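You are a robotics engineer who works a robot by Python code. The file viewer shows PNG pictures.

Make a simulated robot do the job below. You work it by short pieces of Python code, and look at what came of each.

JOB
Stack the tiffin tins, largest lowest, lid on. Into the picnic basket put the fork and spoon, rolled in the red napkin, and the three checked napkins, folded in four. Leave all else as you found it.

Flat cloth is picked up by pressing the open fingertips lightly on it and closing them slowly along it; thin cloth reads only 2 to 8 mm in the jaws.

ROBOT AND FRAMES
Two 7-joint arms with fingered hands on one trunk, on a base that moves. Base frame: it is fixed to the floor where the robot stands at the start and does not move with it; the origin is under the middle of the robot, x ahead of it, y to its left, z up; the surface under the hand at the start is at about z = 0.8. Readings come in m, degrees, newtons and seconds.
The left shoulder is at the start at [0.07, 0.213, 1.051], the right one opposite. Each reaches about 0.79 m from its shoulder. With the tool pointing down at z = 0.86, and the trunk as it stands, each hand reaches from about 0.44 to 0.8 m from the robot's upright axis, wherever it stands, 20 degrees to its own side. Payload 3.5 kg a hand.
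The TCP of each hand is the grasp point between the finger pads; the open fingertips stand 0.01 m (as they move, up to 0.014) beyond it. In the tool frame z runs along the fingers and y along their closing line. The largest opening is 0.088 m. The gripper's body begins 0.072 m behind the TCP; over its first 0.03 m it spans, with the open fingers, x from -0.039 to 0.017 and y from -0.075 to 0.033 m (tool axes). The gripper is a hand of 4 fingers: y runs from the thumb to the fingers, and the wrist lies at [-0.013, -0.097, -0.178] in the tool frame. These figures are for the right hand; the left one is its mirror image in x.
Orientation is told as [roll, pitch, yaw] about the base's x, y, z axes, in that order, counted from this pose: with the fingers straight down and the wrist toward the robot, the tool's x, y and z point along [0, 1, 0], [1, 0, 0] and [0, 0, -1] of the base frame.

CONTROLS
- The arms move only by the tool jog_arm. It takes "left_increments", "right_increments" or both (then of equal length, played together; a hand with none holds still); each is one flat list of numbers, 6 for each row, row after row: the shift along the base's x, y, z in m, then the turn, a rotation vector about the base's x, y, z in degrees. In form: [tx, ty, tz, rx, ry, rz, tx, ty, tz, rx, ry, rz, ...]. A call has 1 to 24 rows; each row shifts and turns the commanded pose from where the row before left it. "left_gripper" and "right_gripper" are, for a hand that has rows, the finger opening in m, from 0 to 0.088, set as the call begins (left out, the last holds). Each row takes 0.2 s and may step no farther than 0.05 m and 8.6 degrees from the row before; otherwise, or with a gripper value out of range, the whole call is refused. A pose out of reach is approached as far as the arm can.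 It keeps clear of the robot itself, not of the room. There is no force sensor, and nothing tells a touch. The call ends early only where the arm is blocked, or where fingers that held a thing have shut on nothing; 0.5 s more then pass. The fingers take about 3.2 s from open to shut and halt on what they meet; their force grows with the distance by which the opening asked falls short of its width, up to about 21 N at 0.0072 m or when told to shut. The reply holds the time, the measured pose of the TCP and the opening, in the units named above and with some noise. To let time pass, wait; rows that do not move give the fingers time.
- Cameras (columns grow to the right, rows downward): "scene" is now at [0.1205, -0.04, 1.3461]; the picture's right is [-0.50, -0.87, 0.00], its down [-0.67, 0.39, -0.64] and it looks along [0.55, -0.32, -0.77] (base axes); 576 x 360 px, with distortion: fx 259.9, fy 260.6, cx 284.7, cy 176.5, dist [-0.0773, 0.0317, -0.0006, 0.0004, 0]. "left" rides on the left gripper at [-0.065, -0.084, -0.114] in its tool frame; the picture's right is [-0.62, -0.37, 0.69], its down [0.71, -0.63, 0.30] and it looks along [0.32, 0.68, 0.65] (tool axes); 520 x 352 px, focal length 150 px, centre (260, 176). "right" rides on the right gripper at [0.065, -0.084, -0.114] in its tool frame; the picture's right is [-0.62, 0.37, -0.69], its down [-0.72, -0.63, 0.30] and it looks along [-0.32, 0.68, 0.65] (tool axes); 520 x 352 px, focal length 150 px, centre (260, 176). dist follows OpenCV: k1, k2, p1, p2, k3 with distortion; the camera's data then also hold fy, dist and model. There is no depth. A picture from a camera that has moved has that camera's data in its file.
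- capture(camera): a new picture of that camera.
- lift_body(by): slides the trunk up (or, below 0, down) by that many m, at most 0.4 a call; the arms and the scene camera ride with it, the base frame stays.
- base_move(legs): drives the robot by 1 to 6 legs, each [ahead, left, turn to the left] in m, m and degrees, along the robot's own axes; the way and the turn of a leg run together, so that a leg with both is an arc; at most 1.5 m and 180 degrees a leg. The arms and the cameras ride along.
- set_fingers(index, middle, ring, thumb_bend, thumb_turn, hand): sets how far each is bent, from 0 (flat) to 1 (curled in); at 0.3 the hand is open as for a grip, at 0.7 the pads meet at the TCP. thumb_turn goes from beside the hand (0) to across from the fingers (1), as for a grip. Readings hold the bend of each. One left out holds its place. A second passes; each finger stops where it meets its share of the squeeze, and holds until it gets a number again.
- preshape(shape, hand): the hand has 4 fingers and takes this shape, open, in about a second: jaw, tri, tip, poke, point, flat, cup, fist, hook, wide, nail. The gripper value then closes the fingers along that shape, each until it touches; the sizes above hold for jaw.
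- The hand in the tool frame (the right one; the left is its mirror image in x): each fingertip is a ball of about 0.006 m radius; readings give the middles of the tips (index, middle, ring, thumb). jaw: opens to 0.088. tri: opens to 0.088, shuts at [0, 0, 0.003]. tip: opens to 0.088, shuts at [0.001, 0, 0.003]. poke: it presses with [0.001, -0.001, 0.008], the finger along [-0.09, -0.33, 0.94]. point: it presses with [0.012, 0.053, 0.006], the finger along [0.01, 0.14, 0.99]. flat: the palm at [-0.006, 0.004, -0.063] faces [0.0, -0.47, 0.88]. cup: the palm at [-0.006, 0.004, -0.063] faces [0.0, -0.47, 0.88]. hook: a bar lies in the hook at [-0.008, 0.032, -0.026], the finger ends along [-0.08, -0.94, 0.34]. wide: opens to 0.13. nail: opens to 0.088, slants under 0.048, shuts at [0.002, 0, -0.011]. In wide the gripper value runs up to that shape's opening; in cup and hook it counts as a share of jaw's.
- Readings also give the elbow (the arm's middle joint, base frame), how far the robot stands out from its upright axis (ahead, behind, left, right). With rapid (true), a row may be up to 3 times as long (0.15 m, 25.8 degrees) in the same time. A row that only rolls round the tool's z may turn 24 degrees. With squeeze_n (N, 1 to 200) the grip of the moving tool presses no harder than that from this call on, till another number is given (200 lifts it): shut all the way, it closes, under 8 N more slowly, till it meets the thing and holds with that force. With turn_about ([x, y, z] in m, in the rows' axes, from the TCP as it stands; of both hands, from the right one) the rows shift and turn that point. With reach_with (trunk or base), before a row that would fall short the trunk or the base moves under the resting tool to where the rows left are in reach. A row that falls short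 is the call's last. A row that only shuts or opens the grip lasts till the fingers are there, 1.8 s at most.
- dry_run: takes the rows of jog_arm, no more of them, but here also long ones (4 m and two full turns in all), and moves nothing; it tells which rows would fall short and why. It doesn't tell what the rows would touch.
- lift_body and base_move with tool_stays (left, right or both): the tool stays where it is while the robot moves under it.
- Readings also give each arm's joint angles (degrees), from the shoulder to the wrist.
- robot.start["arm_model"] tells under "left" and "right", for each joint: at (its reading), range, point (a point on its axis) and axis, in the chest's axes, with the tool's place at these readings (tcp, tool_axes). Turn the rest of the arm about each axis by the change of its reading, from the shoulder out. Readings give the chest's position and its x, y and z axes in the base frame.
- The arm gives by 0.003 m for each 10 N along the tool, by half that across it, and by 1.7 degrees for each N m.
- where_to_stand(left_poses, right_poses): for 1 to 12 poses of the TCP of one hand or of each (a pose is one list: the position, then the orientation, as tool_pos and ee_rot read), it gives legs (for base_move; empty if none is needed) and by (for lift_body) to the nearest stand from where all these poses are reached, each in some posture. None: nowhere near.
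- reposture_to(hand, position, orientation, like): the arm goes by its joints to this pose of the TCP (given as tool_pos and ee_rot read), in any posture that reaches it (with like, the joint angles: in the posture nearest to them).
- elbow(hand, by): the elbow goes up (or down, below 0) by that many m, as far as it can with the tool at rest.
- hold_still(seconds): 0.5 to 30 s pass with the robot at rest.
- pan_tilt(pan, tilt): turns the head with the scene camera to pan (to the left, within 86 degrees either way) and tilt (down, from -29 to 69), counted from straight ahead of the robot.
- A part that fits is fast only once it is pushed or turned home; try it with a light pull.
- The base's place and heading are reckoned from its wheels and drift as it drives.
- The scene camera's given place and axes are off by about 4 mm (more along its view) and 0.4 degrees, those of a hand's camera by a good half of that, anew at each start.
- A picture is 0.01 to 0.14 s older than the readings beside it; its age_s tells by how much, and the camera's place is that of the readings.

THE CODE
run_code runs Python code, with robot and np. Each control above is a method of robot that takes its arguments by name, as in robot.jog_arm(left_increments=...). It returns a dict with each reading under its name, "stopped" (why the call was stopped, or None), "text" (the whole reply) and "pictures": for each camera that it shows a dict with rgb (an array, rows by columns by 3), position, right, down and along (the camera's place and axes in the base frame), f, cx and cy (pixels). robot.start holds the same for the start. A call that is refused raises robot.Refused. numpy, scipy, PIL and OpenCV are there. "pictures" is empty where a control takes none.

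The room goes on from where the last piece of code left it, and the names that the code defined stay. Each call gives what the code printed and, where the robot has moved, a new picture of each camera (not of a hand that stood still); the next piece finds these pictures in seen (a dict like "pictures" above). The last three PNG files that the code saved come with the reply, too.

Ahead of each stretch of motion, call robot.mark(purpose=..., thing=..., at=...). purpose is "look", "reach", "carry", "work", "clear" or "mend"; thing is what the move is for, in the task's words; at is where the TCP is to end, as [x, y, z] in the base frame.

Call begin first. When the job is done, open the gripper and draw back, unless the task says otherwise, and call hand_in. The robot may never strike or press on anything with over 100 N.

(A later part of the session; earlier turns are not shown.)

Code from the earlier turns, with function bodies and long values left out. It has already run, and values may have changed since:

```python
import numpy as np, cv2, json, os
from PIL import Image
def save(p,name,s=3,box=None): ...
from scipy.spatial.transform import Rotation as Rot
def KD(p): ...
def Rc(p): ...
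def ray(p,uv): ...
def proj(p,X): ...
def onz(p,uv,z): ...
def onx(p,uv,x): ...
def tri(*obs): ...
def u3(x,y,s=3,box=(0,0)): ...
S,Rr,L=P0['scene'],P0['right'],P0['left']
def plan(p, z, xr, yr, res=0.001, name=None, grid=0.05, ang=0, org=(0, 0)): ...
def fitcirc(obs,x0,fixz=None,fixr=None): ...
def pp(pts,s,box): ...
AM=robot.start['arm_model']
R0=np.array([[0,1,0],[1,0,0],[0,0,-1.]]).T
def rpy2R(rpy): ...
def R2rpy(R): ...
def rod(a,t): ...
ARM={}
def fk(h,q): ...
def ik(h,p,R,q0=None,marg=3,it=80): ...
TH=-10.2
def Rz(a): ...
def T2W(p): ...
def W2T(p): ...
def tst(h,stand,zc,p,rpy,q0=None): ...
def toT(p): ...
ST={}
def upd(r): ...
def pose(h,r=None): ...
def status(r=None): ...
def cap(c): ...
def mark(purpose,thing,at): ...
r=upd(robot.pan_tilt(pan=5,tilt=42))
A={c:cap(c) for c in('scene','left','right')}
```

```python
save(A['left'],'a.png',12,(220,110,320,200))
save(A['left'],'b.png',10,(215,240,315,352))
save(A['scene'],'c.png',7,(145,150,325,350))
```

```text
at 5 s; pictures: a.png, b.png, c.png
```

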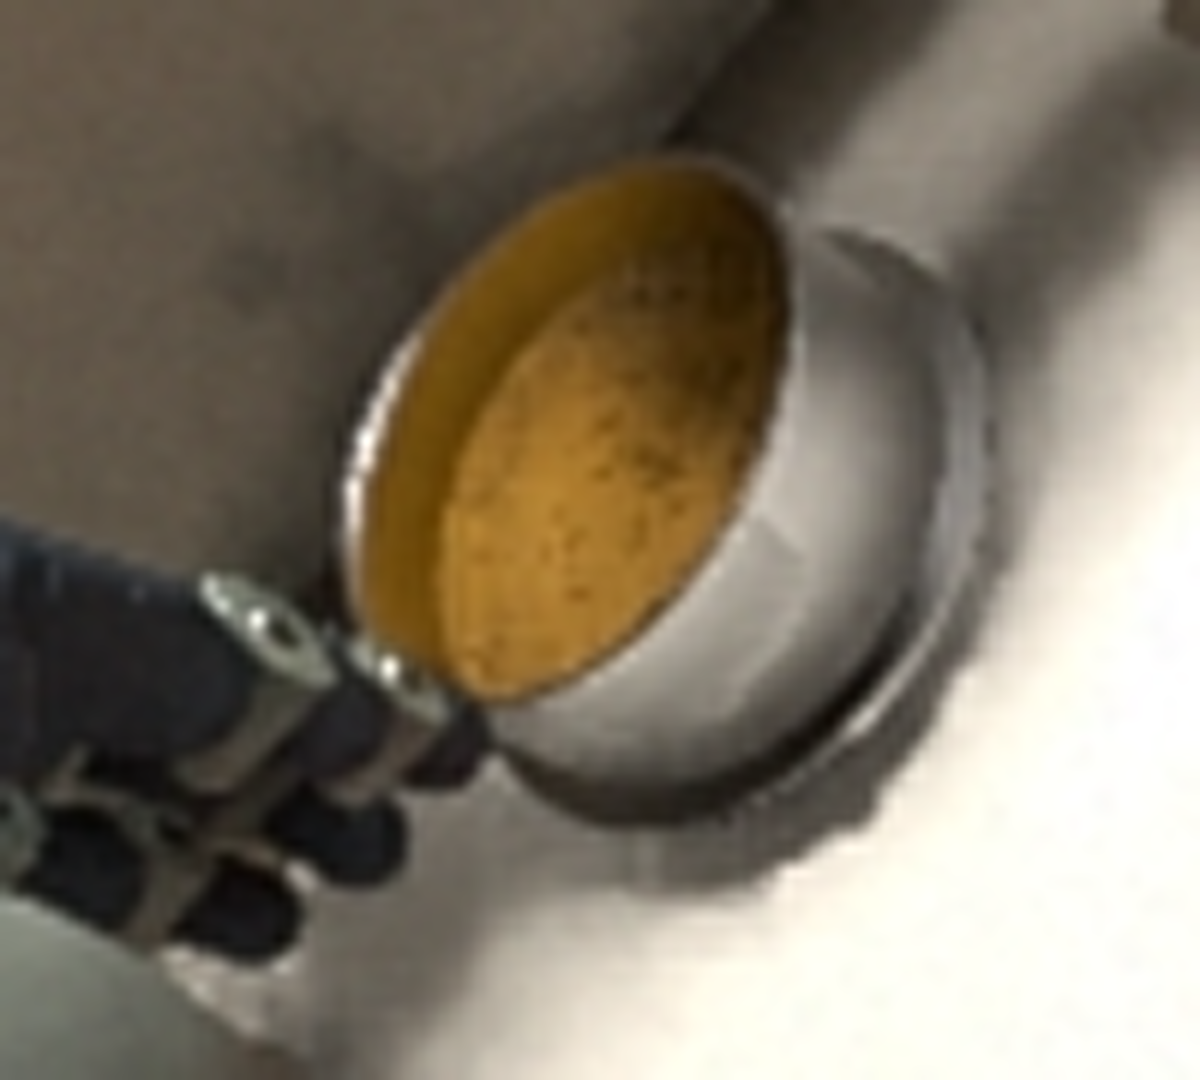

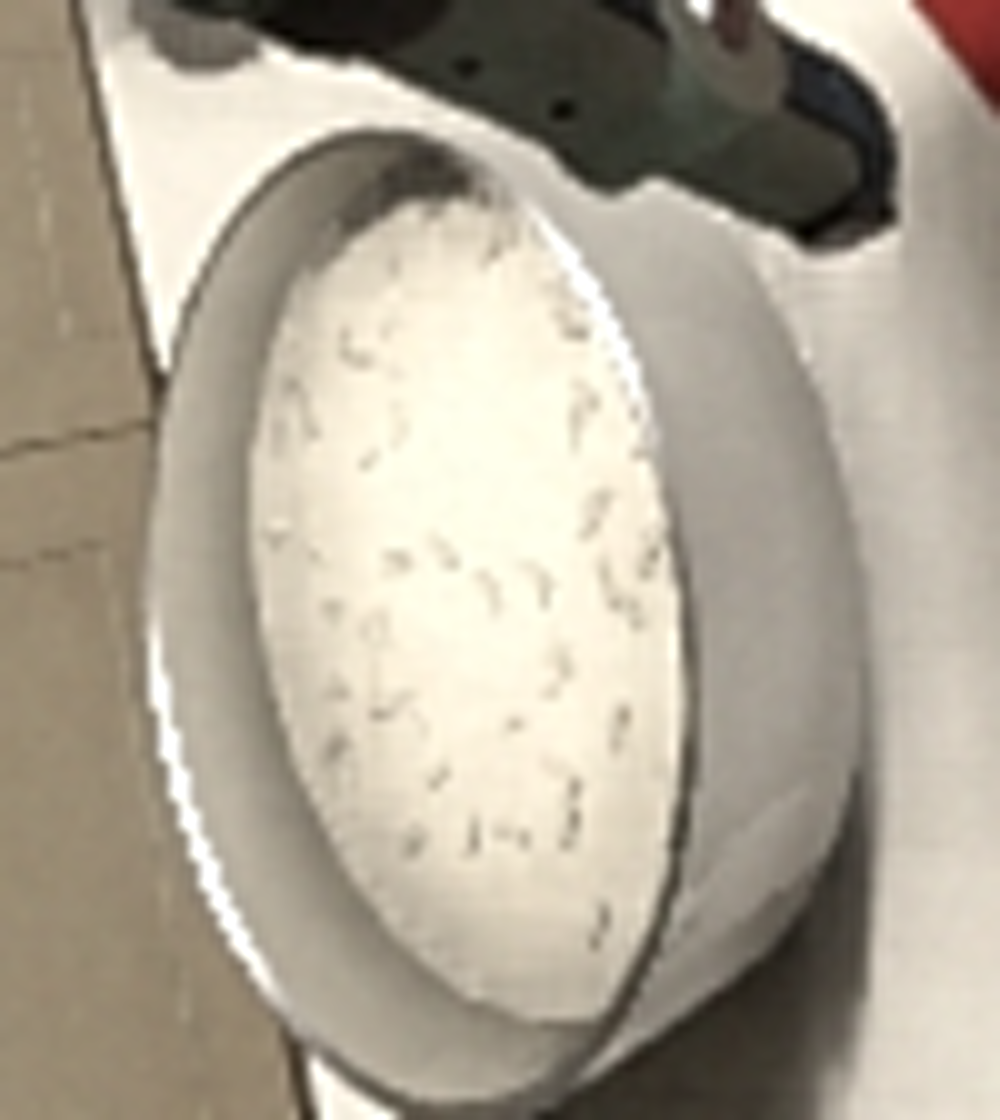

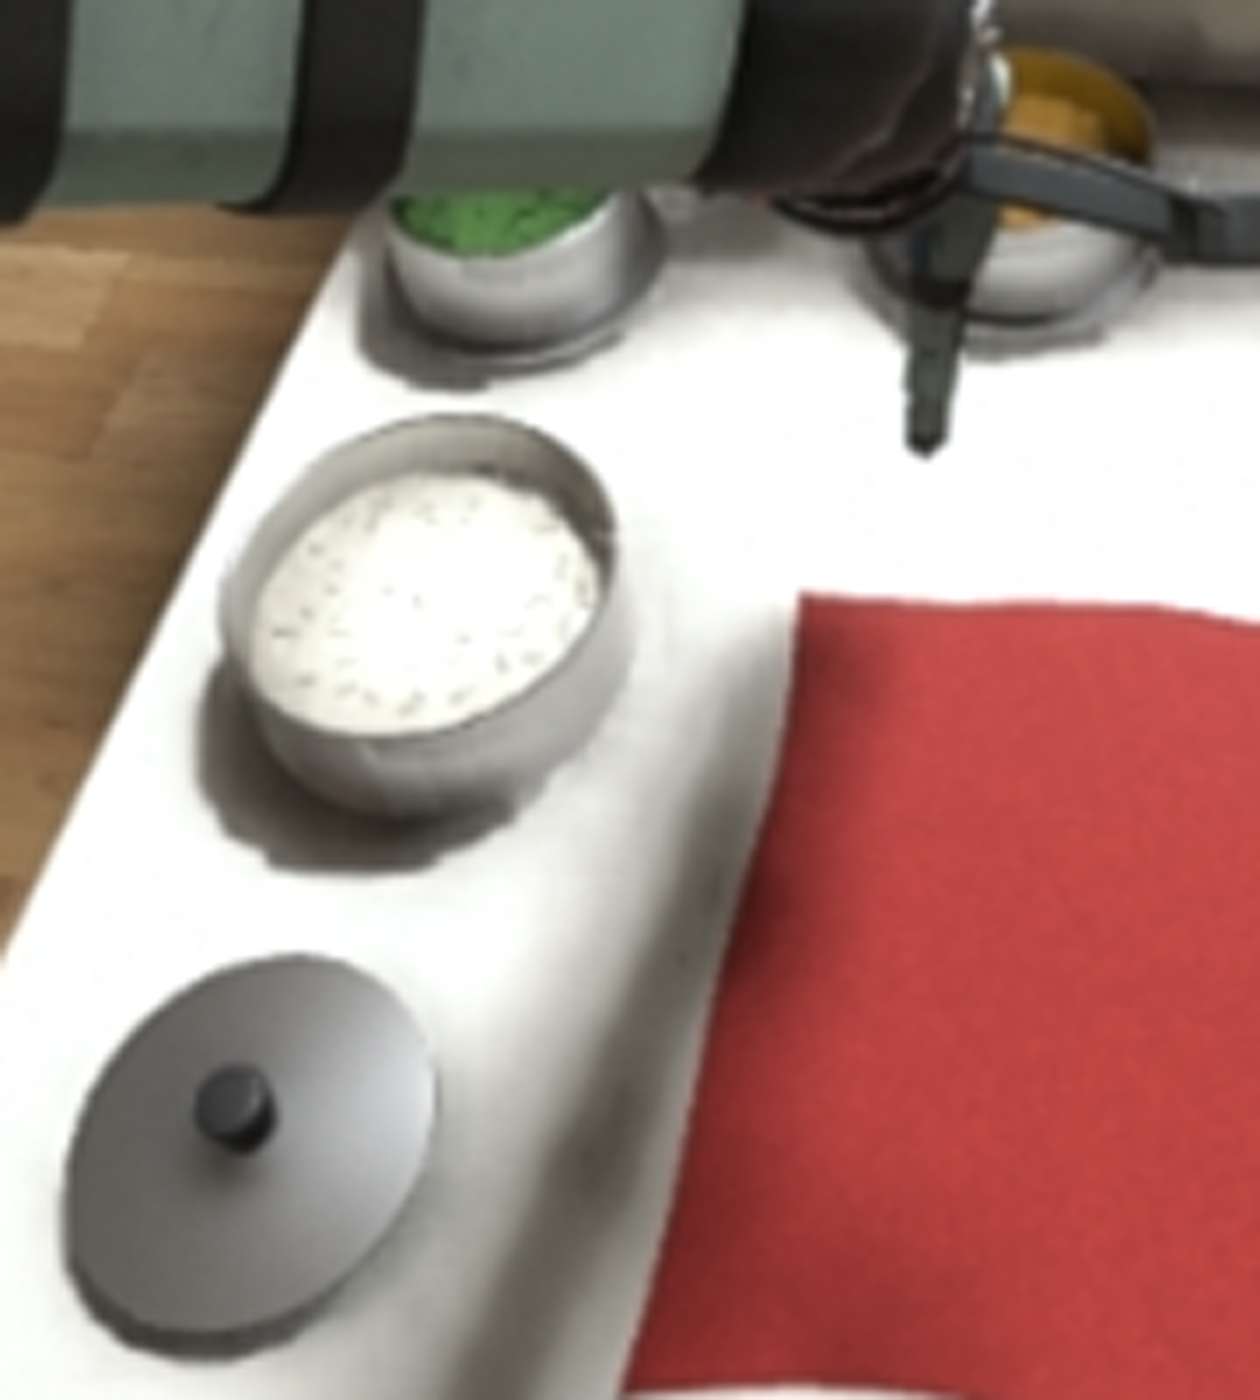

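```python
AL,AS,AR=A['left'],A['scene'],A['right']
yL=(AL,pp([(350,500),(400,360),(520,215),(670,160),(770,205),(795,300),(750,495),(640,635),(520,705),(365,620)],12,(220,110)))
yF=(AL,pp([(850,235),(950,290),(992,430),(955,600),(850,740),(720,815),(620,825),(530,785)],12,(220,110)))
rL=(AL,pp([(385,132),(270,185),(180,345),(150,600),(185,810),(280,1020),(450,1110),(590,1060),(680,840),(688,620),(625,350),(520,200)],10,(215,240)))
rS=(AS,pp([(225,605),(270,500),(370,428),(460,414),(570,450),(615,540),(570,650),(470,718),(370,737),(270,700)],7,(145,150)))
lS=(AS,pp([(300,955),(400,995),(437,1100),(390,1220),(280,1315),(190,1335),(100,1290),(65,1190),(110,1060),(200,980)],7,(145,150)))
gS=(AS,pp([(388,205),(420,243),(480,260),(560,240),(615,200)],7,(145,150)))
for z in(0.846,0.85,0.854):
    print(z,'yel L',fitcirc([yL],[.9,-.17,.85,.058],fixz=z),'rice L',fitcirc([rL],[.66,0,.85,.066],fixz=z),'rice S',fitcirc([rS],[.66,0,.85,.066],fixz=z))
for z in(0.802,0.806,0.81): print(z,'flange',fitcirc([yF],[.9,-.17,.85,.058],fixz=z),'lid',fitcirc([lS],[.49,0,.81,.053],fixz=z))
print('grn',fitcirc([gS],[.86,0.04,.85,.05],fixz=0.852,fixr=0.0505))
print('nap FL',tri((AS,u3(778,705)),(AL,u3(917,716))),onz(AS,u3(778,705),.802),onz(AL,u3(917,716),.802))
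print('nap FR',tri((AS,u3(1083,730)),(AL,u3(1360,378)),(AR,u3(377,347))),onz(AS,u3(1083,730),.802),onz(AL,u3(1360,378),.802),onz(AR,u3(377,347),.802))
print('old',W2T([0.669,-0.231,0.8]),W2T([0.621,-0.482,.8]))
p,R=pose('left'); tips=np.array(ST['left_fingertips'])@R.T+p
print(proj(AL,tips),[u3(x,y,12,(220,110)) for x,y in((440,740),(355,835),(250,912))],u3(835,170,10,(215,240)))
```

```text
0.846 yel L (array([ 0.9043, -0.1665,  0.846 ,  0.0612]), 0.0007) rice L (array([0.6594, 0.0234, 0.846 , 0.0686]), 0.001) rice S (array([0.669 , 0.0171, 0.846 , 0.0669]), 0.0007)
0.85 yel L (array([ 0.8992, -0.1676,  0.85  ,  0.0602]), 0.0007) rice L (array([0.6586, 0.0191, 0.85  , 0.0674]), 0.0009) rice S (array([0.6663, 0.0153, 0.85  , 0.0664]), 0.0007)
0.854 yel L (array([ 0.8941, -0.1686,  0.854 ,  0.0591]), 0.0007) rice L (array([0.6577, 0.0147, 0.854 , 0.0662]), 0.0009) rice S (array([0.6635, 0.0136, 0.854 , 0.0659]), 0.0007)
0.802 flange (array([ 0.8956, -0.1691,  0.802 ,  0.0693]), 0.0005) lid (array([0.4946, 0.0245, 0.802 , 0.0537]), 0.0006)
0.806 flange (array([ 0.8914, -0.1699,  0.806 ,  0.0683]), 0.0005) lid (array([0.4933, 0.0228, 0.806 , 0.0533]), 0.0006)
0.81 flange (array([ 0.8873, -0.1708,  0.81  ,  0.0673]), 0.0005) lid (array([0.492 , 0.0212, 0.81  , 0.0529]), 0.0006)
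grn (array([0.8617, 0.0398, 0.852 , 0.0505]), 0.0007)
nap FL (array([ 0.689 , -0.1103,  0.8148]), [0.0004, 0.0004]) [ 0.6982 -0.1077  0.802 ] [ 0.6927 -0.105   0.802 ]
nap FR (array([ 0.6929, -0.3649,  0.7992]), [0.0028, 0.0047, 0.0021]) [ 0.6943 -0.3651  0.802 ] [ 0.6877 -0.3608  0.802 ] [ 0.6934 -0.3672  0.802 ]
old [ 0.6993 -0.1089  0.8   ] [ 0.6965 -0.3644  0.8   ]
[[254.5477 170.883 ]
 [248.4428 179.7533]
 [240.0199 185.4738]
 [293.7518 251.9446]] [(256.2083333333333, 171.20833333333334), (249.125, 179.125), (240.375, 185.54166666666669)] (298.05, 256.55)
at 5 s; pictures: none, as the robot has not moved
```

```python
from scipy.interpolate import PchipInterpolator
from scipy.spatial.transform import Slerp
CMD={h:pose(h) for h in('left','right')}
def sync(h=None):
    for k in([h] if h else('left','right')): CMD[k]=pose(k)
def asR(o): 
    o=np.array(o,float); return o if o.shape==(3,3) else rpy2R(o)
def mkpath(W,v=0.035,w=7.0,n=None,ease=True):
    # W: {hand:[(pos,ori),...]} ; returns {hand:[(p,R)]} rows
    K={h:[CMD[h]] for h in W}
    for h in W:
        for p,o in W[h]:
            K[h].append((K[h][-1][0] if p is None else np.array(p,float),K[h][-1][1] if o is None else asR(o)))
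    m=len(next(iter(K.values())))
    seg=[]
    for i in range(1,m):
        seg.append(max(max(np.linalg.norm(K[h][i][0]-K[h][i-1][0])/v,np.degrees(Rot.from_matrix(K[h][i][1]@K[h][i-1][1].T).magnitude())/w,1e-3) for h in W))
    s=np.r_[0,np.cumsum(seg)]
    N=n or max(1,int(np.ceil(s[-1]+(1 if ease and s[-1]>2 else 0))))
    while True:
        wt=np.ones(N)
        if ease and N>=4: wt[0]=0.55;wt[-1]=0.45
        ss=np.minimum(np.cumsum(wt)/wt.sum()*s[-1],s[-1])
        out={};ok=True
        for h in W:
            Pp=PchipInterpolator(s,np.array([k[0] for k in K[h]]))(ss)
            Rs=Slerp(s,Rot.from_matrix([k[1] for k in K[h]]))(ss).as_matrix()
            out[h]=list(zip(Pp,Rs));pr=CMD[h]
            for a in out[h]:
                if np.linalg.norm(a[0]-pr[0])>0.0495 or np.degrees(Rot.from_matrix(a[1]@pr[1].T).magnitude())>8.5: ok=False
                pr=a
        if ok: return out
        N+=1
def rows_of(h,lst,start=None):
    pr=start or CMD[h];o=[]
    for a in lst:
        o+=list(T2W(a[0]-pr[0]))+list(T2W(Rot.from_matrix(a[1]@pr[1].T).as_rotvec(degrees=True)));pr=a
    return [round(float(x),6) for x in o]
def play(path,lg=None,rg=None,quiet=False,**kw):
    N=len(next(iter(path.values())));nc=int(np.ceil(N/24));cuts=np.linspace(0,N,nc+1).round().astype(int)
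    for a,b in zip(cuts[:-1],cuts[1:]):
        args=dict(kw)
        for h in path:
            args[h+'_increments']=rows_of(h,path[h][a:b])
        if a==0:
            if lg is not None: args['left_gripper']=lg
            if rg is not None: args['right_gripper']=rg
        r=upd(robot.jog_arm(**args))
        for h in path: CMD[h]=path[h][b-1]
        if r['stopped']:
            print('STOPPED',r['stopped']);print(r['text'][:600])
            for h in path: sync(h)
            break
    for h in path:
        p,R=pose(h);e=p-CMD[h][0];ea=np.degrees(Rot.from_matrix(R@CMD[h][1].T).magnitude())
        if not quiet: print(h,'rows',N,'at',p,np.round(R2rpy(R),1),'w',r[h+'_width'],'err',np.round(e*1000,1),round(ea,1),'t',r['clock'])
    return r
def move(left=None,right=None,lg=None,rg=None,v=0.035,w=7.0,n=None,ease=True,quiet=False,**kw):
    W={h:x for h,x in(('left',left),('right',right)) if x is not None}
    return play(mkpath(W,v,w,n,ease),lg,rg,quiet,**kw)
def dry(left=None,right=None,v=0.045,w=8.0):
    W={h:x for h,x in(('left',left),('right',right)) if x is not None}
    path=mkpath(W,v,w);N=len(next(iter(path.values())))
    if N>24:
        idx=np.linspace(0,N-1,24).round().astype(int);path={h:[path[h][i] for i in idx] for h in path}
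    r=robot.dry_run(**{h+'_increments':rows_of(h,path[h]) for h in path});print(r['text'][:900]);return r
def grip(lg=None,rg=None,n=1,**kw):
    path={h:[CMD[h]]*n for h,g in(('left',lg),('right',rg)) if g is not None}
    return play(path,lg,rg,**kw)
def pics(): return {c:toT(p) for c,p in ST['pictures'].items()}
dry(left=[([0.80,-0.166,0.915],[0,0,0]),([0.893,-0.168,0.885],[0,0,0]),([0.897,-0.168,0.827],[0,0,0])])
mark('reach','middle tiffin tin',[0.89,-0.168,0.885])
r=upd(robot.preshape(shape='wide',hand='left'));print(r['left_width'],r['left_fingertips'])
move(left=[([0.80,-0.166,0.915],[0,0,0]),([0.89,-0.168,0.885],[0,0,0])],lg=0.13)
print(ST['left_fingertips']);status()
B=pics();save(B['left'],'a.png',3)
```

```text
every row is in reach
left fingertips at the last pose, as now bent (base frame): [[0.899, -0.337, 0.826], [0.903, -0.323, 0.824], [0.905, -0.31, 0.827], [0.803, -0.314, 0.826]]
0.1267 [[-0.0052, 0.0702, -0.0108], [0.0092, 0.0679, -0.0098], [0.0234, 0.0707, -0.0131], [-0.0001, -0.0699, -0.0116]]
left rows 8 at [ 0.8894 -0.1666  0.8861] [ 0.3 -0.1 -0.1] w 0.1295 err [-0.6  1.4  1.1] 0.3 t 8.7
[[-0.0053, 0.07, -0.0133], [0.0096, 0.0713, -0.0109], [0.0227, 0.0702, -0.0138], [-0.0005, -0.0695, -0.0127]]
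t 8.7 stopped None base [ 0.1765 -0.2137] 0.2 zc 1.0505
  left [ 0.8894 -0.1666  0.8861] [ 0.3 -0.1 -0.1] w 0.1295 wide q [113.9, -13.1, 17.8, 43.7, 23.8, -30.2, -4.2] elb [ 0.52 -0.08  1.14]
  right [ 0.5915 -0.5935  1.044 ] [0.  0.  0.4] w 0.0878 jaw q [154.5, -12.7, -72.0, 115.2, -68.3, -19.3, -12.3] elb [ 0.38 -0.39  1.31]
Traceback (most recent call last):
  File "code12", line 77, in <module>
    B=pics();save(B['left'],'a.png',3)
                  ~^^^^^^^^
KeyError: 'left'
at 9 s; pictures: scene, left
```

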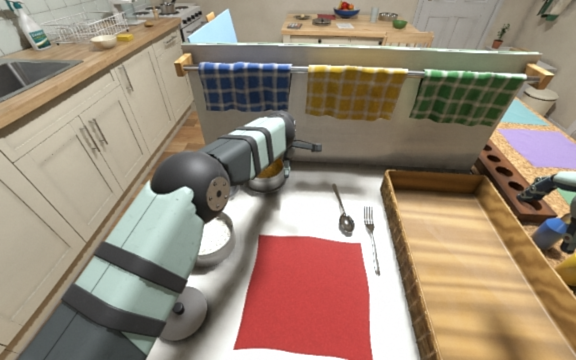

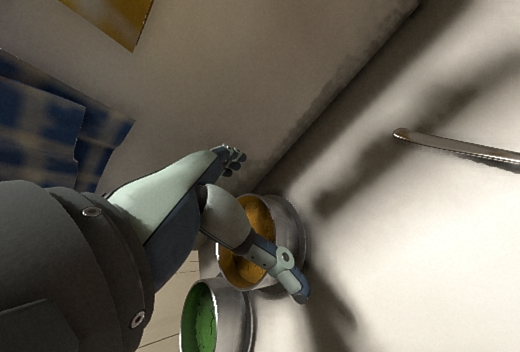

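```python
BL=cap('left')
save(BL,'a.png',7,(165,135,335,352))
save(BL,'b.png',3)
```

```text
at 9 s; pictures: a.png, b.png
```

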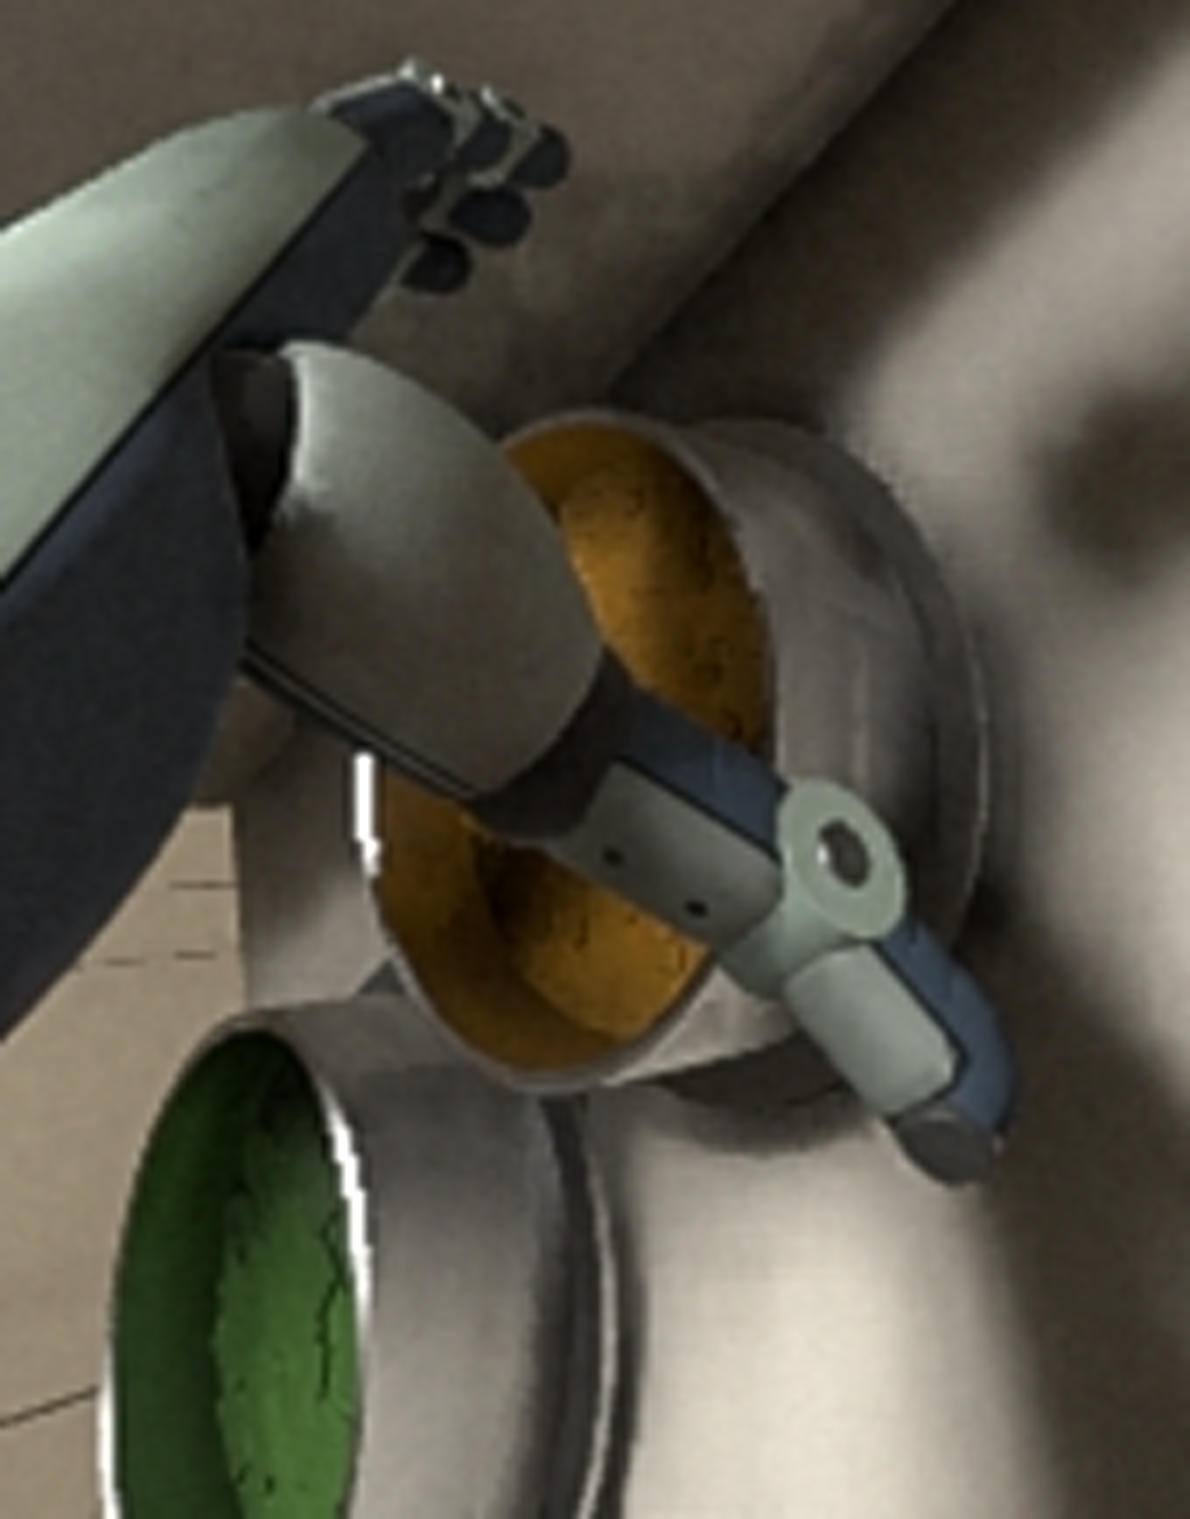

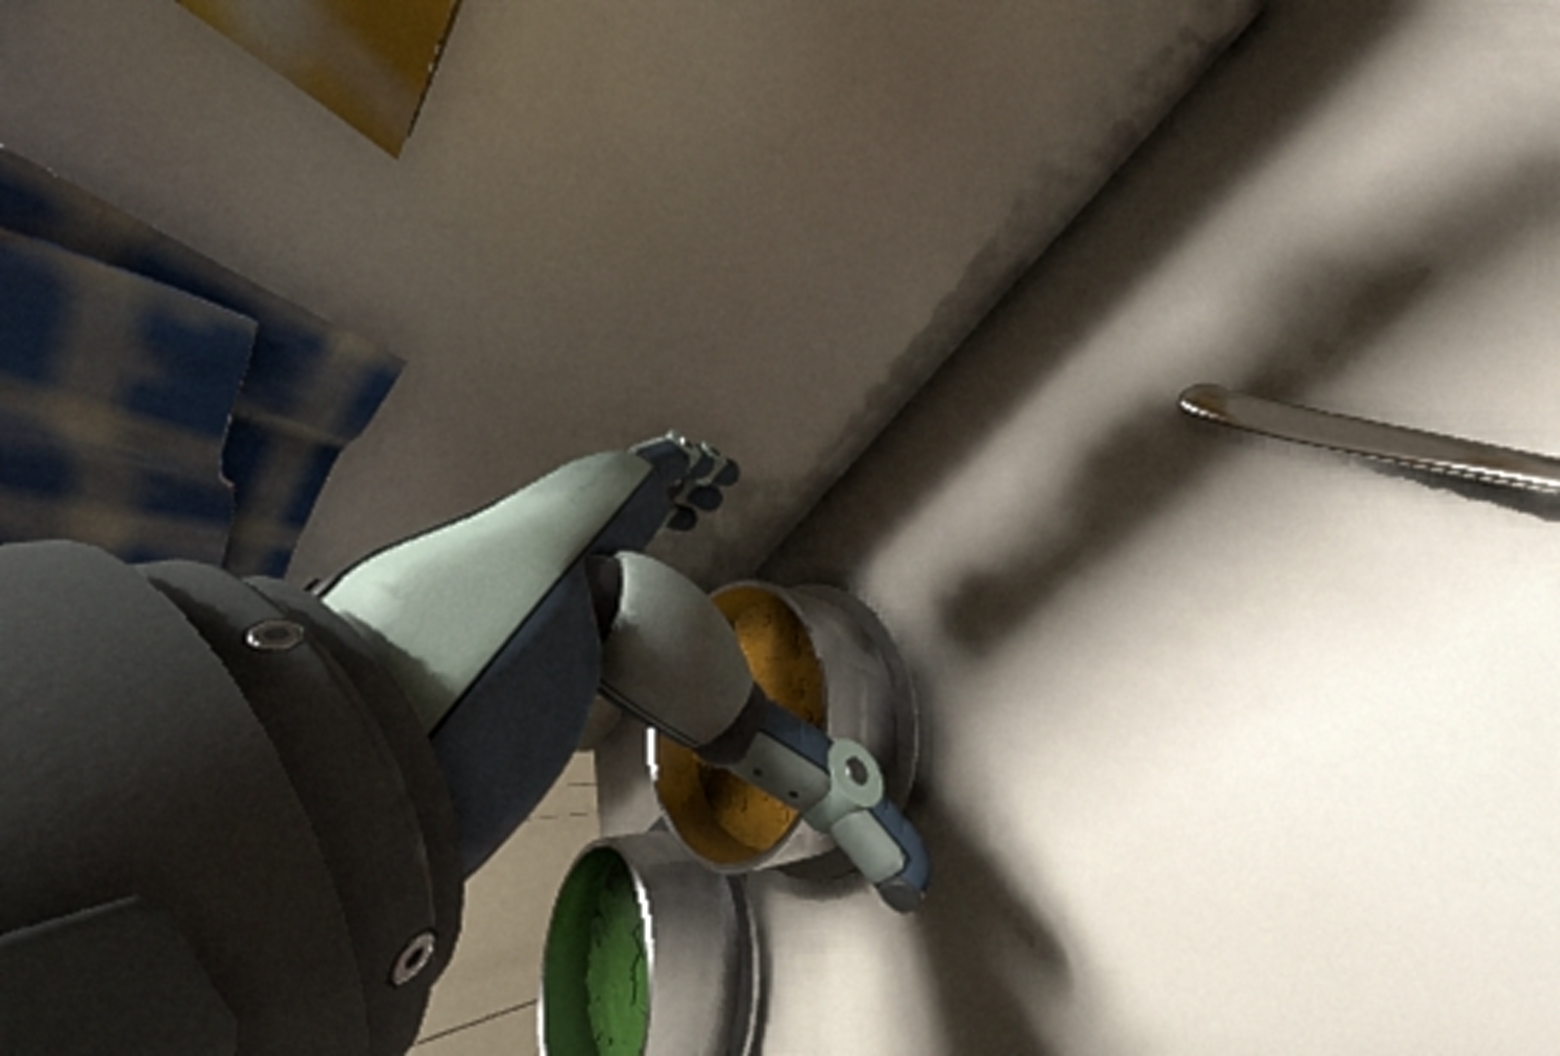

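```python
bb=(165,135)
yB=(BL,pp([(505,445),(590,413),(680,440),(750,550),(778,690),(715,975),(640,1058),(550,1085),(460,1050),(385,920),(362,790)],7,bb))
gB=(BL,pp([(250,1022),(190,1070),(130,1200),(106,1400),(110,1500),(310,1070),(350,1170),(368,1330),(355,1480)],7,bb))
yFB=(BL,pp([(740,420),(850,455),(935,560),(980,700),(982,850),(860,1085),(770,1110),(670,1090)],7,bb))
print('yel',fitcirc([yL,yB],[.9,-.17,.85,.058]))
for z in(0.85,0.854,0.858): print(z,fitcirc([yB],[.9,-.17,.85,.058],fixz=z),fitcirc([gB],[.86,.04,.85,.05],fixz=z))
print('flange',fitcirc([yF,yFB],[.9,-.17,.81,.068]))
print('spoon end',tri((AL,u3(952,333)),(BL,u3(1180,400))))
print('blue front corner',tri((AL,u3(588,300)),(BL,u3(257,322))),'back',tri((AL,u3(605,313)),(BL,u3(405,360))),'yel',tri((AL,u3(632,236)),(BL,u3(398,157))))
```

```text
yel (array([ 0.792 , -0.1929,  0.9478,  0.0433]), 0.0144)
0.85 (array([ 0.9095, -0.0826,  0.85  ,  0.0634]), 0.0008) (array([0.8537, 0.0615, 0.85  , 0.056 ]), 0.0009)
0.854 (array([ 0.9067, -0.0866,  0.854 ,  0.0617]), 0.0008) (array([0.8524, 0.0536, 0.854 , 0.0545]), 0.0009)
0.858 (array([ 0.9039, -0.0906,  0.858 ,  0.06  ]), 0.0008) (array([0.8511, 0.0457, 0.858 , 0.053 ]), 0.0008)
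flange (array([ 0.7435, -0.197 ,  1.0047,  0.0711]), 0.0047)
spoon end (array([ 0.8971, -0.304 ,  0.7971]), [0.0012, 0.0012])
blue front corner (array([ 0.9263, -0.1667,  1.0221]), [0.0043, 0.0043]) back (array([ 0.962 , -0.1569,  1.0023]), [0.0029, 0.0029]) yel (array([ 0.9328, -0.2092,  1.0144]), [0.0013, 0.0013])
at 9 s; pictures: none, as the robot has not moved
```

```python
BS=cap('scene');BR=cap('right')
im=np.vstack([AS['rgb'][130:270,170:420],BS['rgb'][130:270,170:420]])
save(im,'a.png',5)
save(np.vstack([AR['rgb'][0:160,0:260],BR['rgb'][0:160,0:260]]),'b.png',4)
print('flange',fitcirc([yFB],[.9,-.1,.81,.068],fixz=0.808))
```

```text
flange (array([ 0.9036, -0.0888,  0.808 ,  0.0702]), 0.0006)
at 9 s; pictures: a.png, b.png
```

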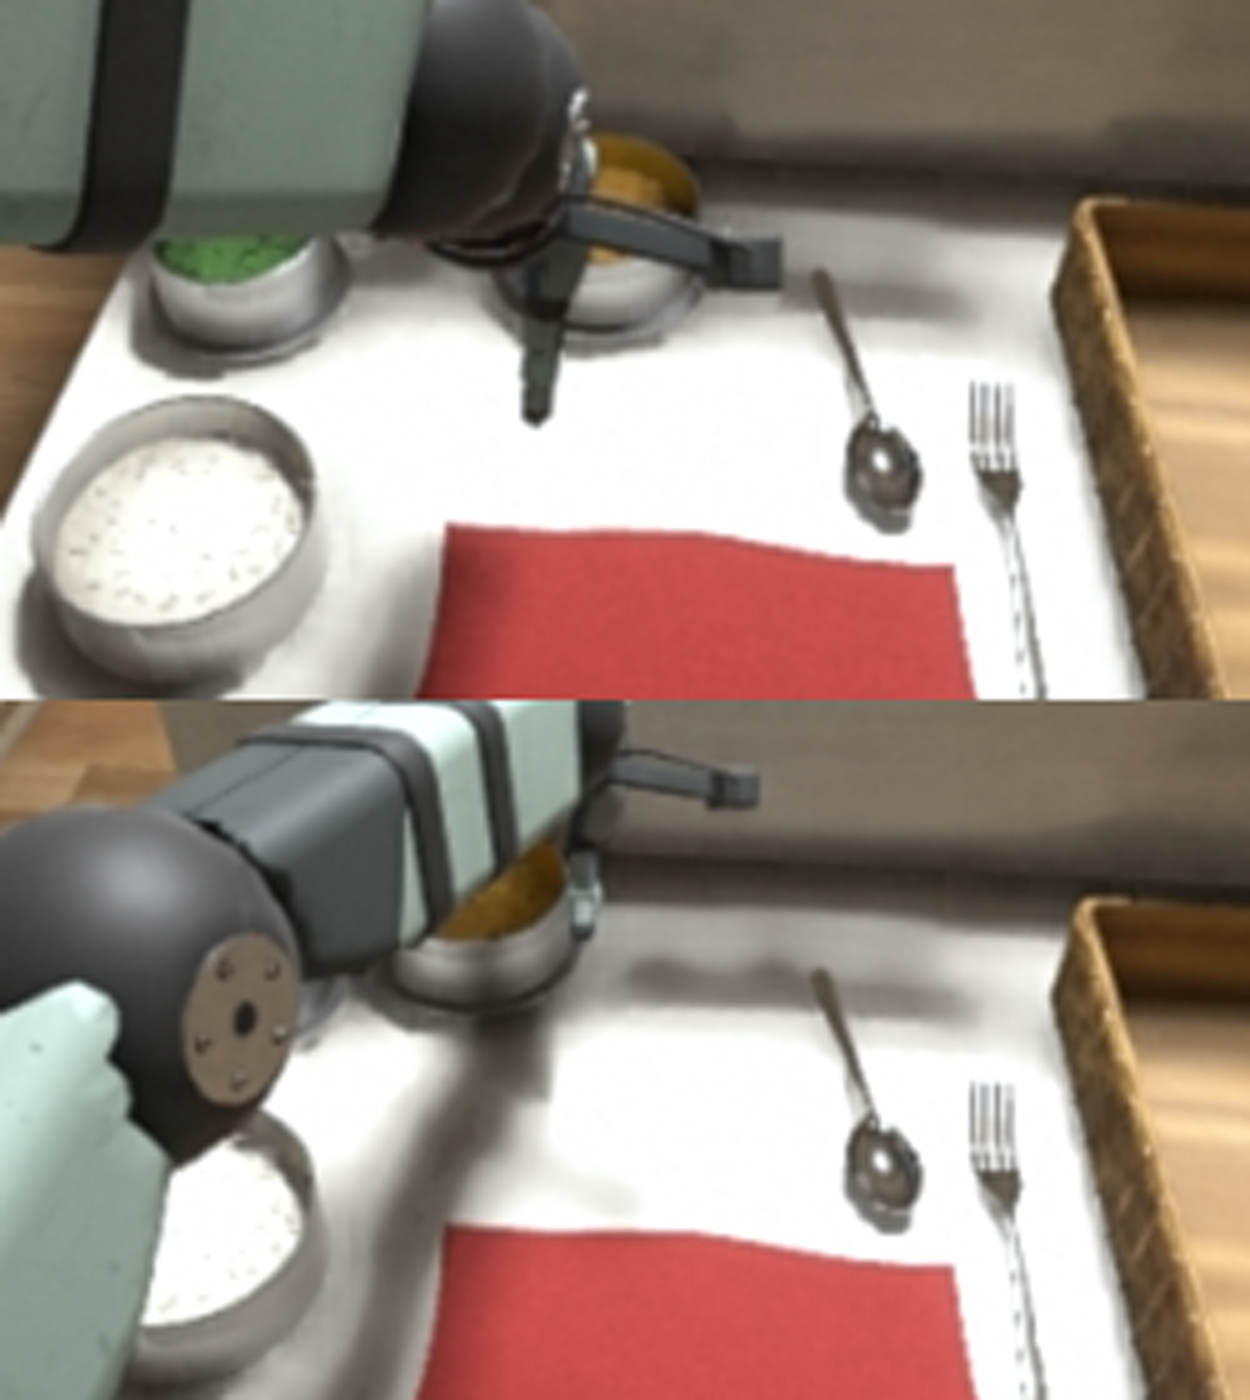

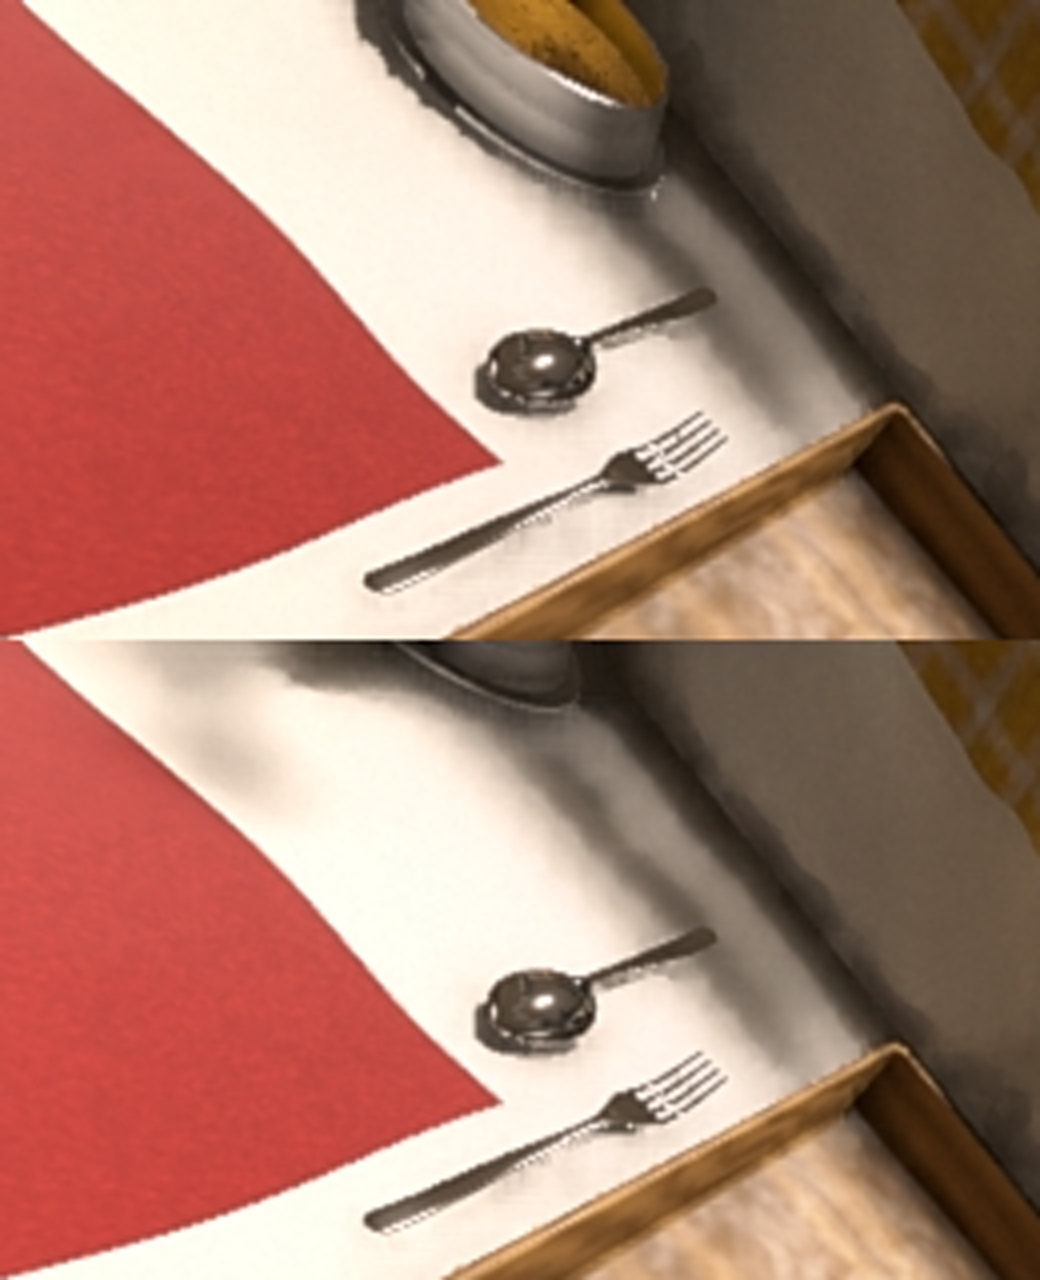

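```python
mark('reach','middle tiffin tin',[0.903,-0.096,0.824])
move(left=[([0.899,-0.115,0.876],[0,0,0]),([0.903,-0.096,0.860],[0,0,0])],v=0.03)
CL=cap('left')
def circ(c,r,n=72):
    a=np.linspace(0,2*np.pi,n);return np.c_[c[0]+r*np.cos(a),c[1]+r*np.sin(a),np.full(n,c[2])]
def over(p,curves,name,s=4,box=None,pts=None):
    box=box or (0,0,p['rgb'].shape[1],p['rgb'].shape[0])
    im=cv2.resize(np.ascontiguousarray(p['rgb'][box[1]:box[3],box[0]:box[2]]),None,fx=s,fy=s,interpolation=cv2.INTER_CUBIC)
    cols=[(255,0,255),(0,255,255),(0,255,0),(255,128,0),(0,0,255),(255,255,0)]
    for i,C in enumerate(curves):
        uv=(proj(p,C)-np.array(box[:2])+.5)*s-.5
        for a in uv:
            if np.isfinite(a).all() and np.abs(a).max()<1e4: cv2.circle(im,(int(round(a[0])),int(round(a[1]))),2,cols[i%6],-1)
    if name: Image.fromarray(im).save(name)
    return im
def tipsT(h):
    p,R=pose(h);return np.array(ST[h+'_fingertips'])@R.T+p
over(CL,[circ([.903,-.092,.859],.059),circ([.903,-.092,.813],.068),tipsT('left')],'a.png',7,(180,130,350,330))
```

```text
left rows 4 at [ 0.9019 -0.0947  0.8606] [ 0.2  0.1 -0.1] w 0.1295 err [-1.1  1.3  0.6] 0.2 t 10.4
at 10 s; pictures: scene, left, a.png
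```

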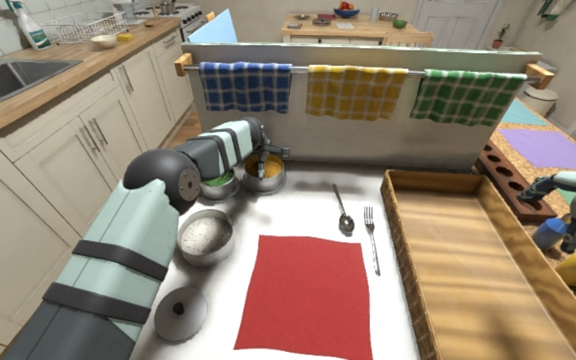

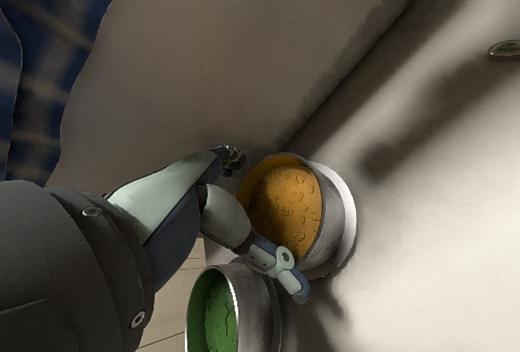

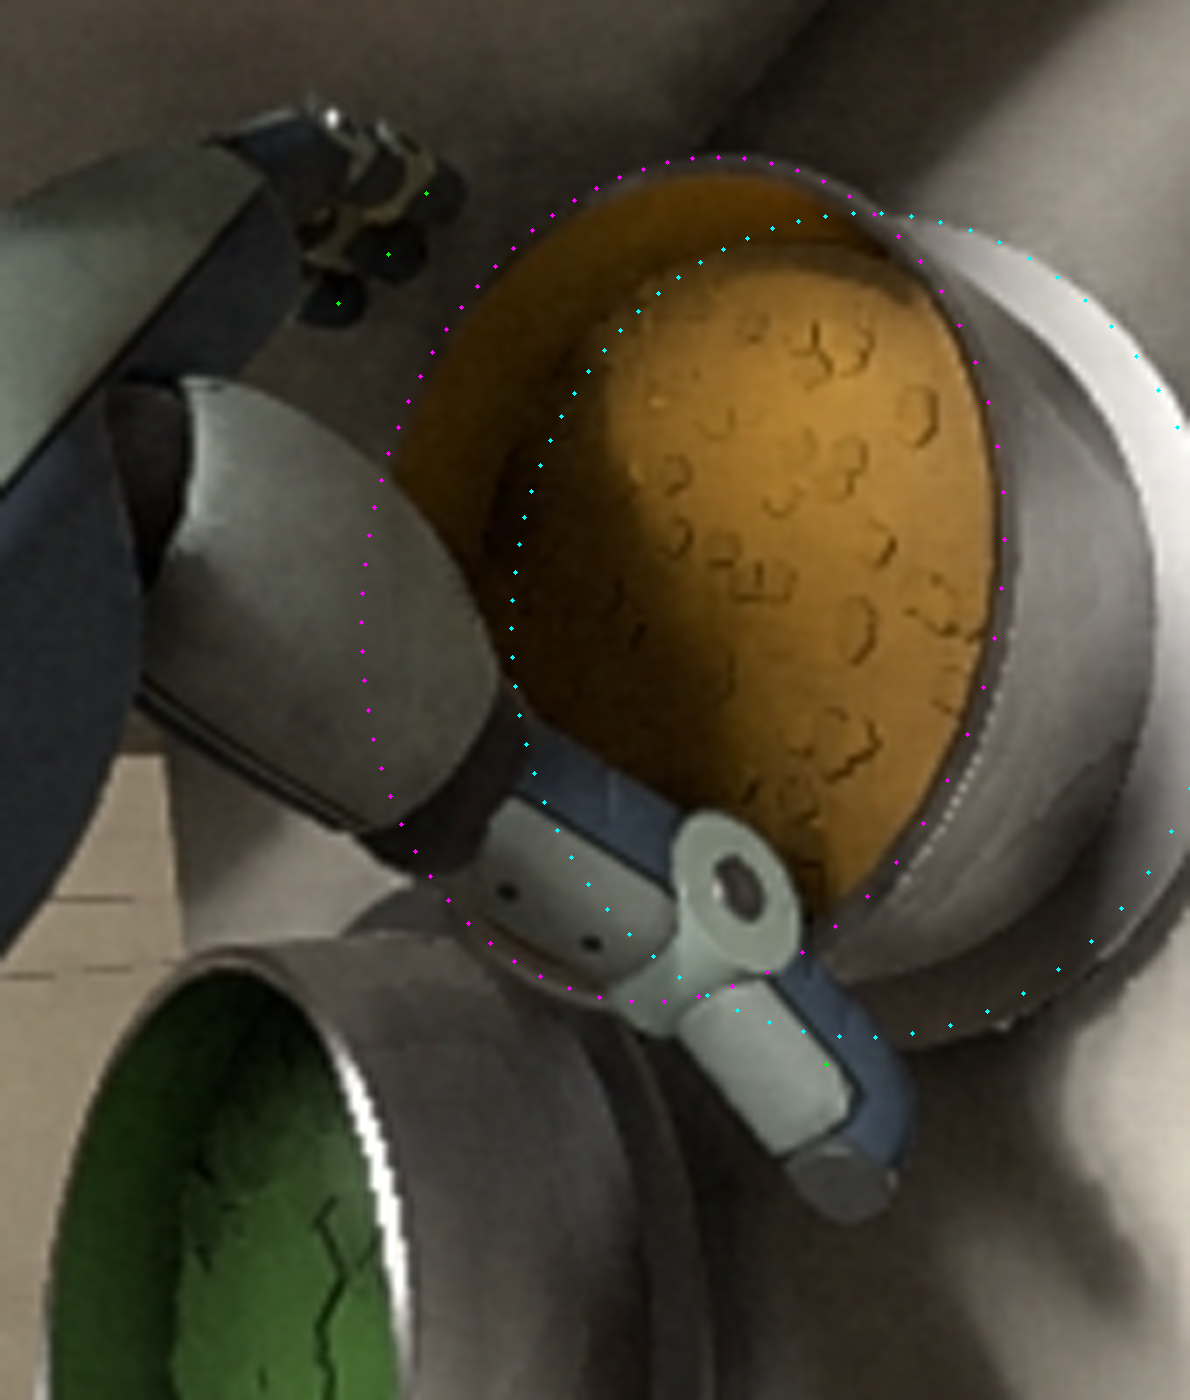

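```python
move(left=[([0.9025,-0.097,0.824],[0,0,0])],v=0.014)
grip(lg=0.10)
print(ST['left_fingertips'],ST['left_bend'])
DL=cap('left')
over(DL,[circ([.902,-.092,.859],.059),circ([.902,-.092,.813],.068),tipsT('left')],'a.png',6,(180,90,380,330))
```

```text
left rows 4 at [ 0.9012 -0.0963  0.8398] [-0.   0.9 -0.1] w 0.1298 err [-1.3  0.7 15.8] 0.9 t 11.7
left rows 1 at [ 0.9011 -0.0967  0.8395] [ 0.1  0.8 -0.1] w 0.1242 err [-1.4  0.3 15.5] 0.8 t 12.8
[[-0.0054, 0.069, -0.0112], [0.0088, 0.0665, -0.0069], [0.0252, 0.0648, -0.008], [0.0, -0.069, -0.0102]] [0.15, 0.19, 0.18, 0.0, 1.0]
at 13 s; pictures: scene, left, a.png
```

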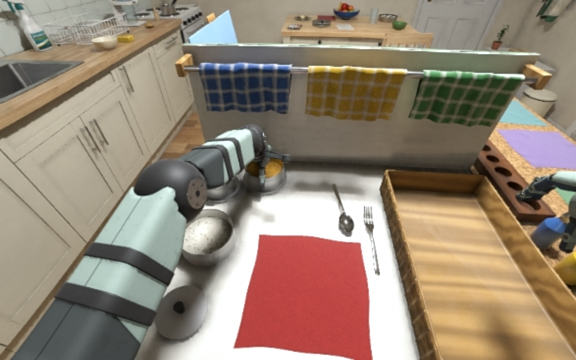

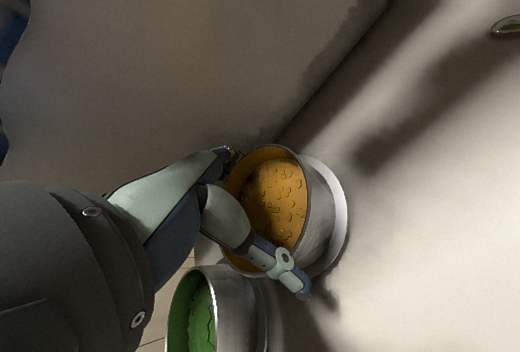

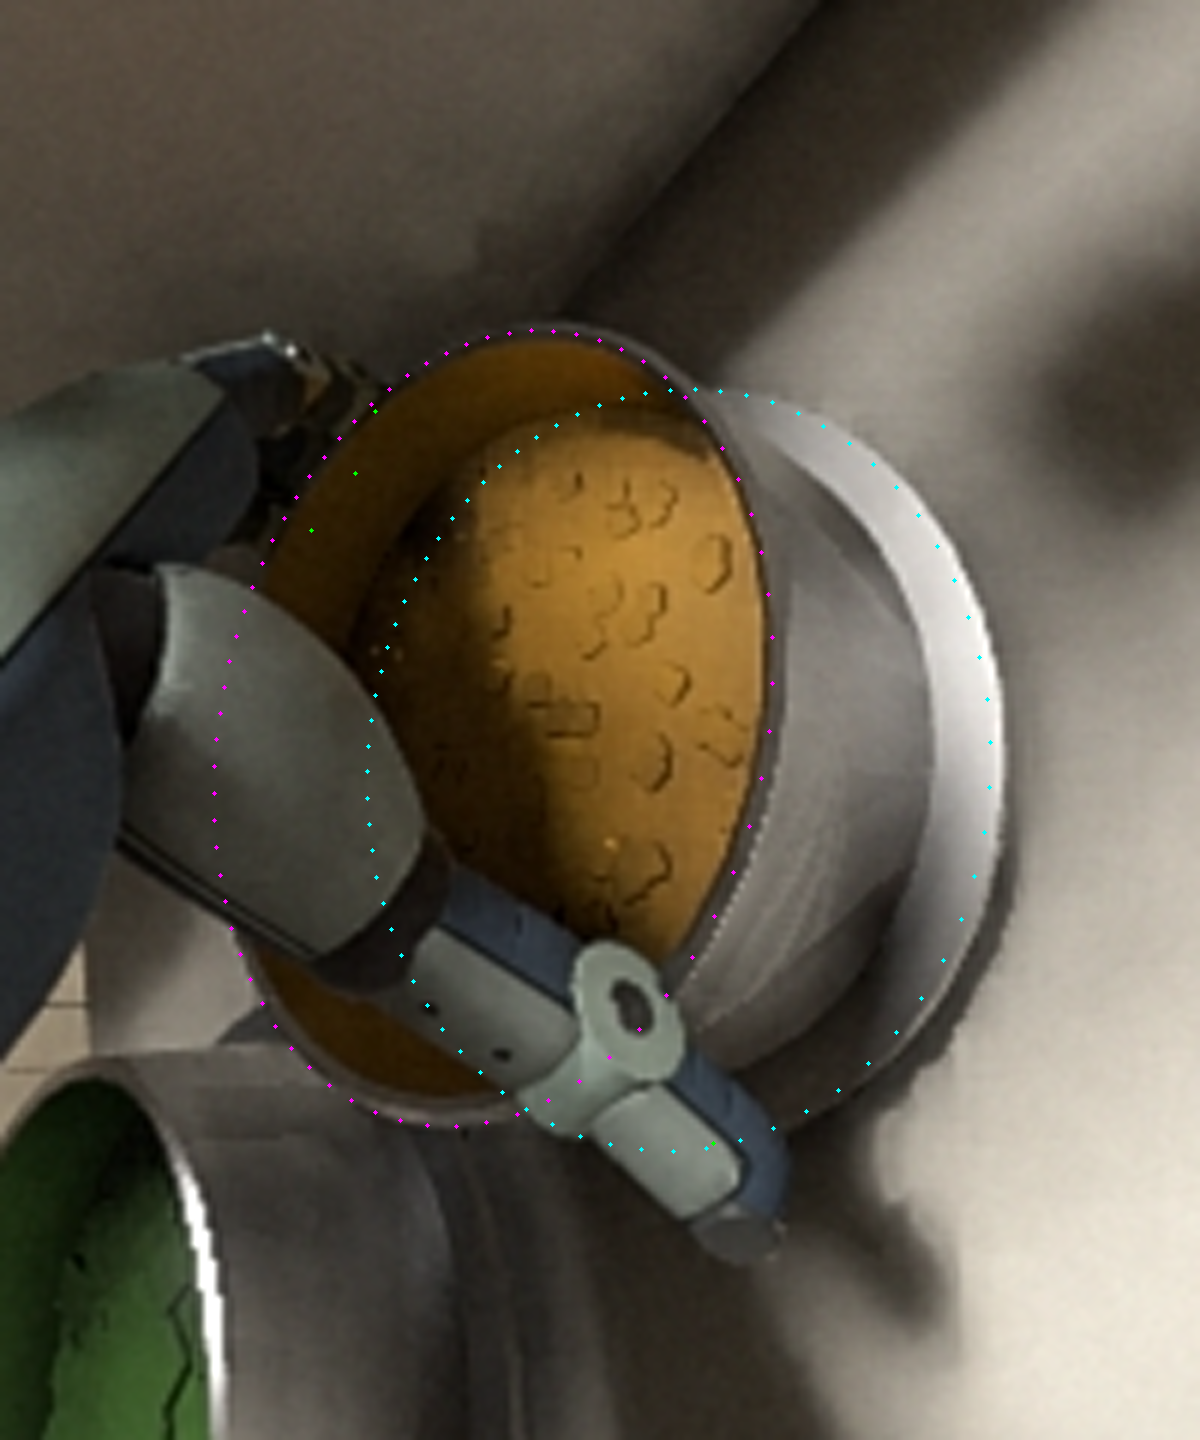

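```python
print(ST['left_joint angles'])
move(left=[([0.9025,-0.097,0.840],[0,0,0])],v=0.008)
print(ST['left_fingertips'],ST['left_bend'],ST['left_joint angles'])
DL=cap('left')
over(DL,[circ([.902,-.092,.859],.059),circ([.902,-.092,.813],.068),tipsT('left')],'a.png',6,(180,90,380,330))
```

```text
[108.1, -5.4, 15.0, 42.9, 18.0, -27.1, -8.1]
left rows 4 at [ 0.9012 -0.0961  0.8412] [ 0.2  0.7 -0.1] w 0.1242 err [-1.3  0.9  1.2] 0.7 t 13.9
[[-0.0053, 0.068, -0.0109], [0.0088, 0.0665, -0.0069], [0.0236, 0.064, -0.0076], [0.0, -0.069, -0.0102]] [0.15, 0.19, 0.18, 0.0, 1.0] [109.5, -5.2, 15.3, 45.1, 18.1, -26.2, -8.0]
at 14 s; pictures: scene, a.png
```

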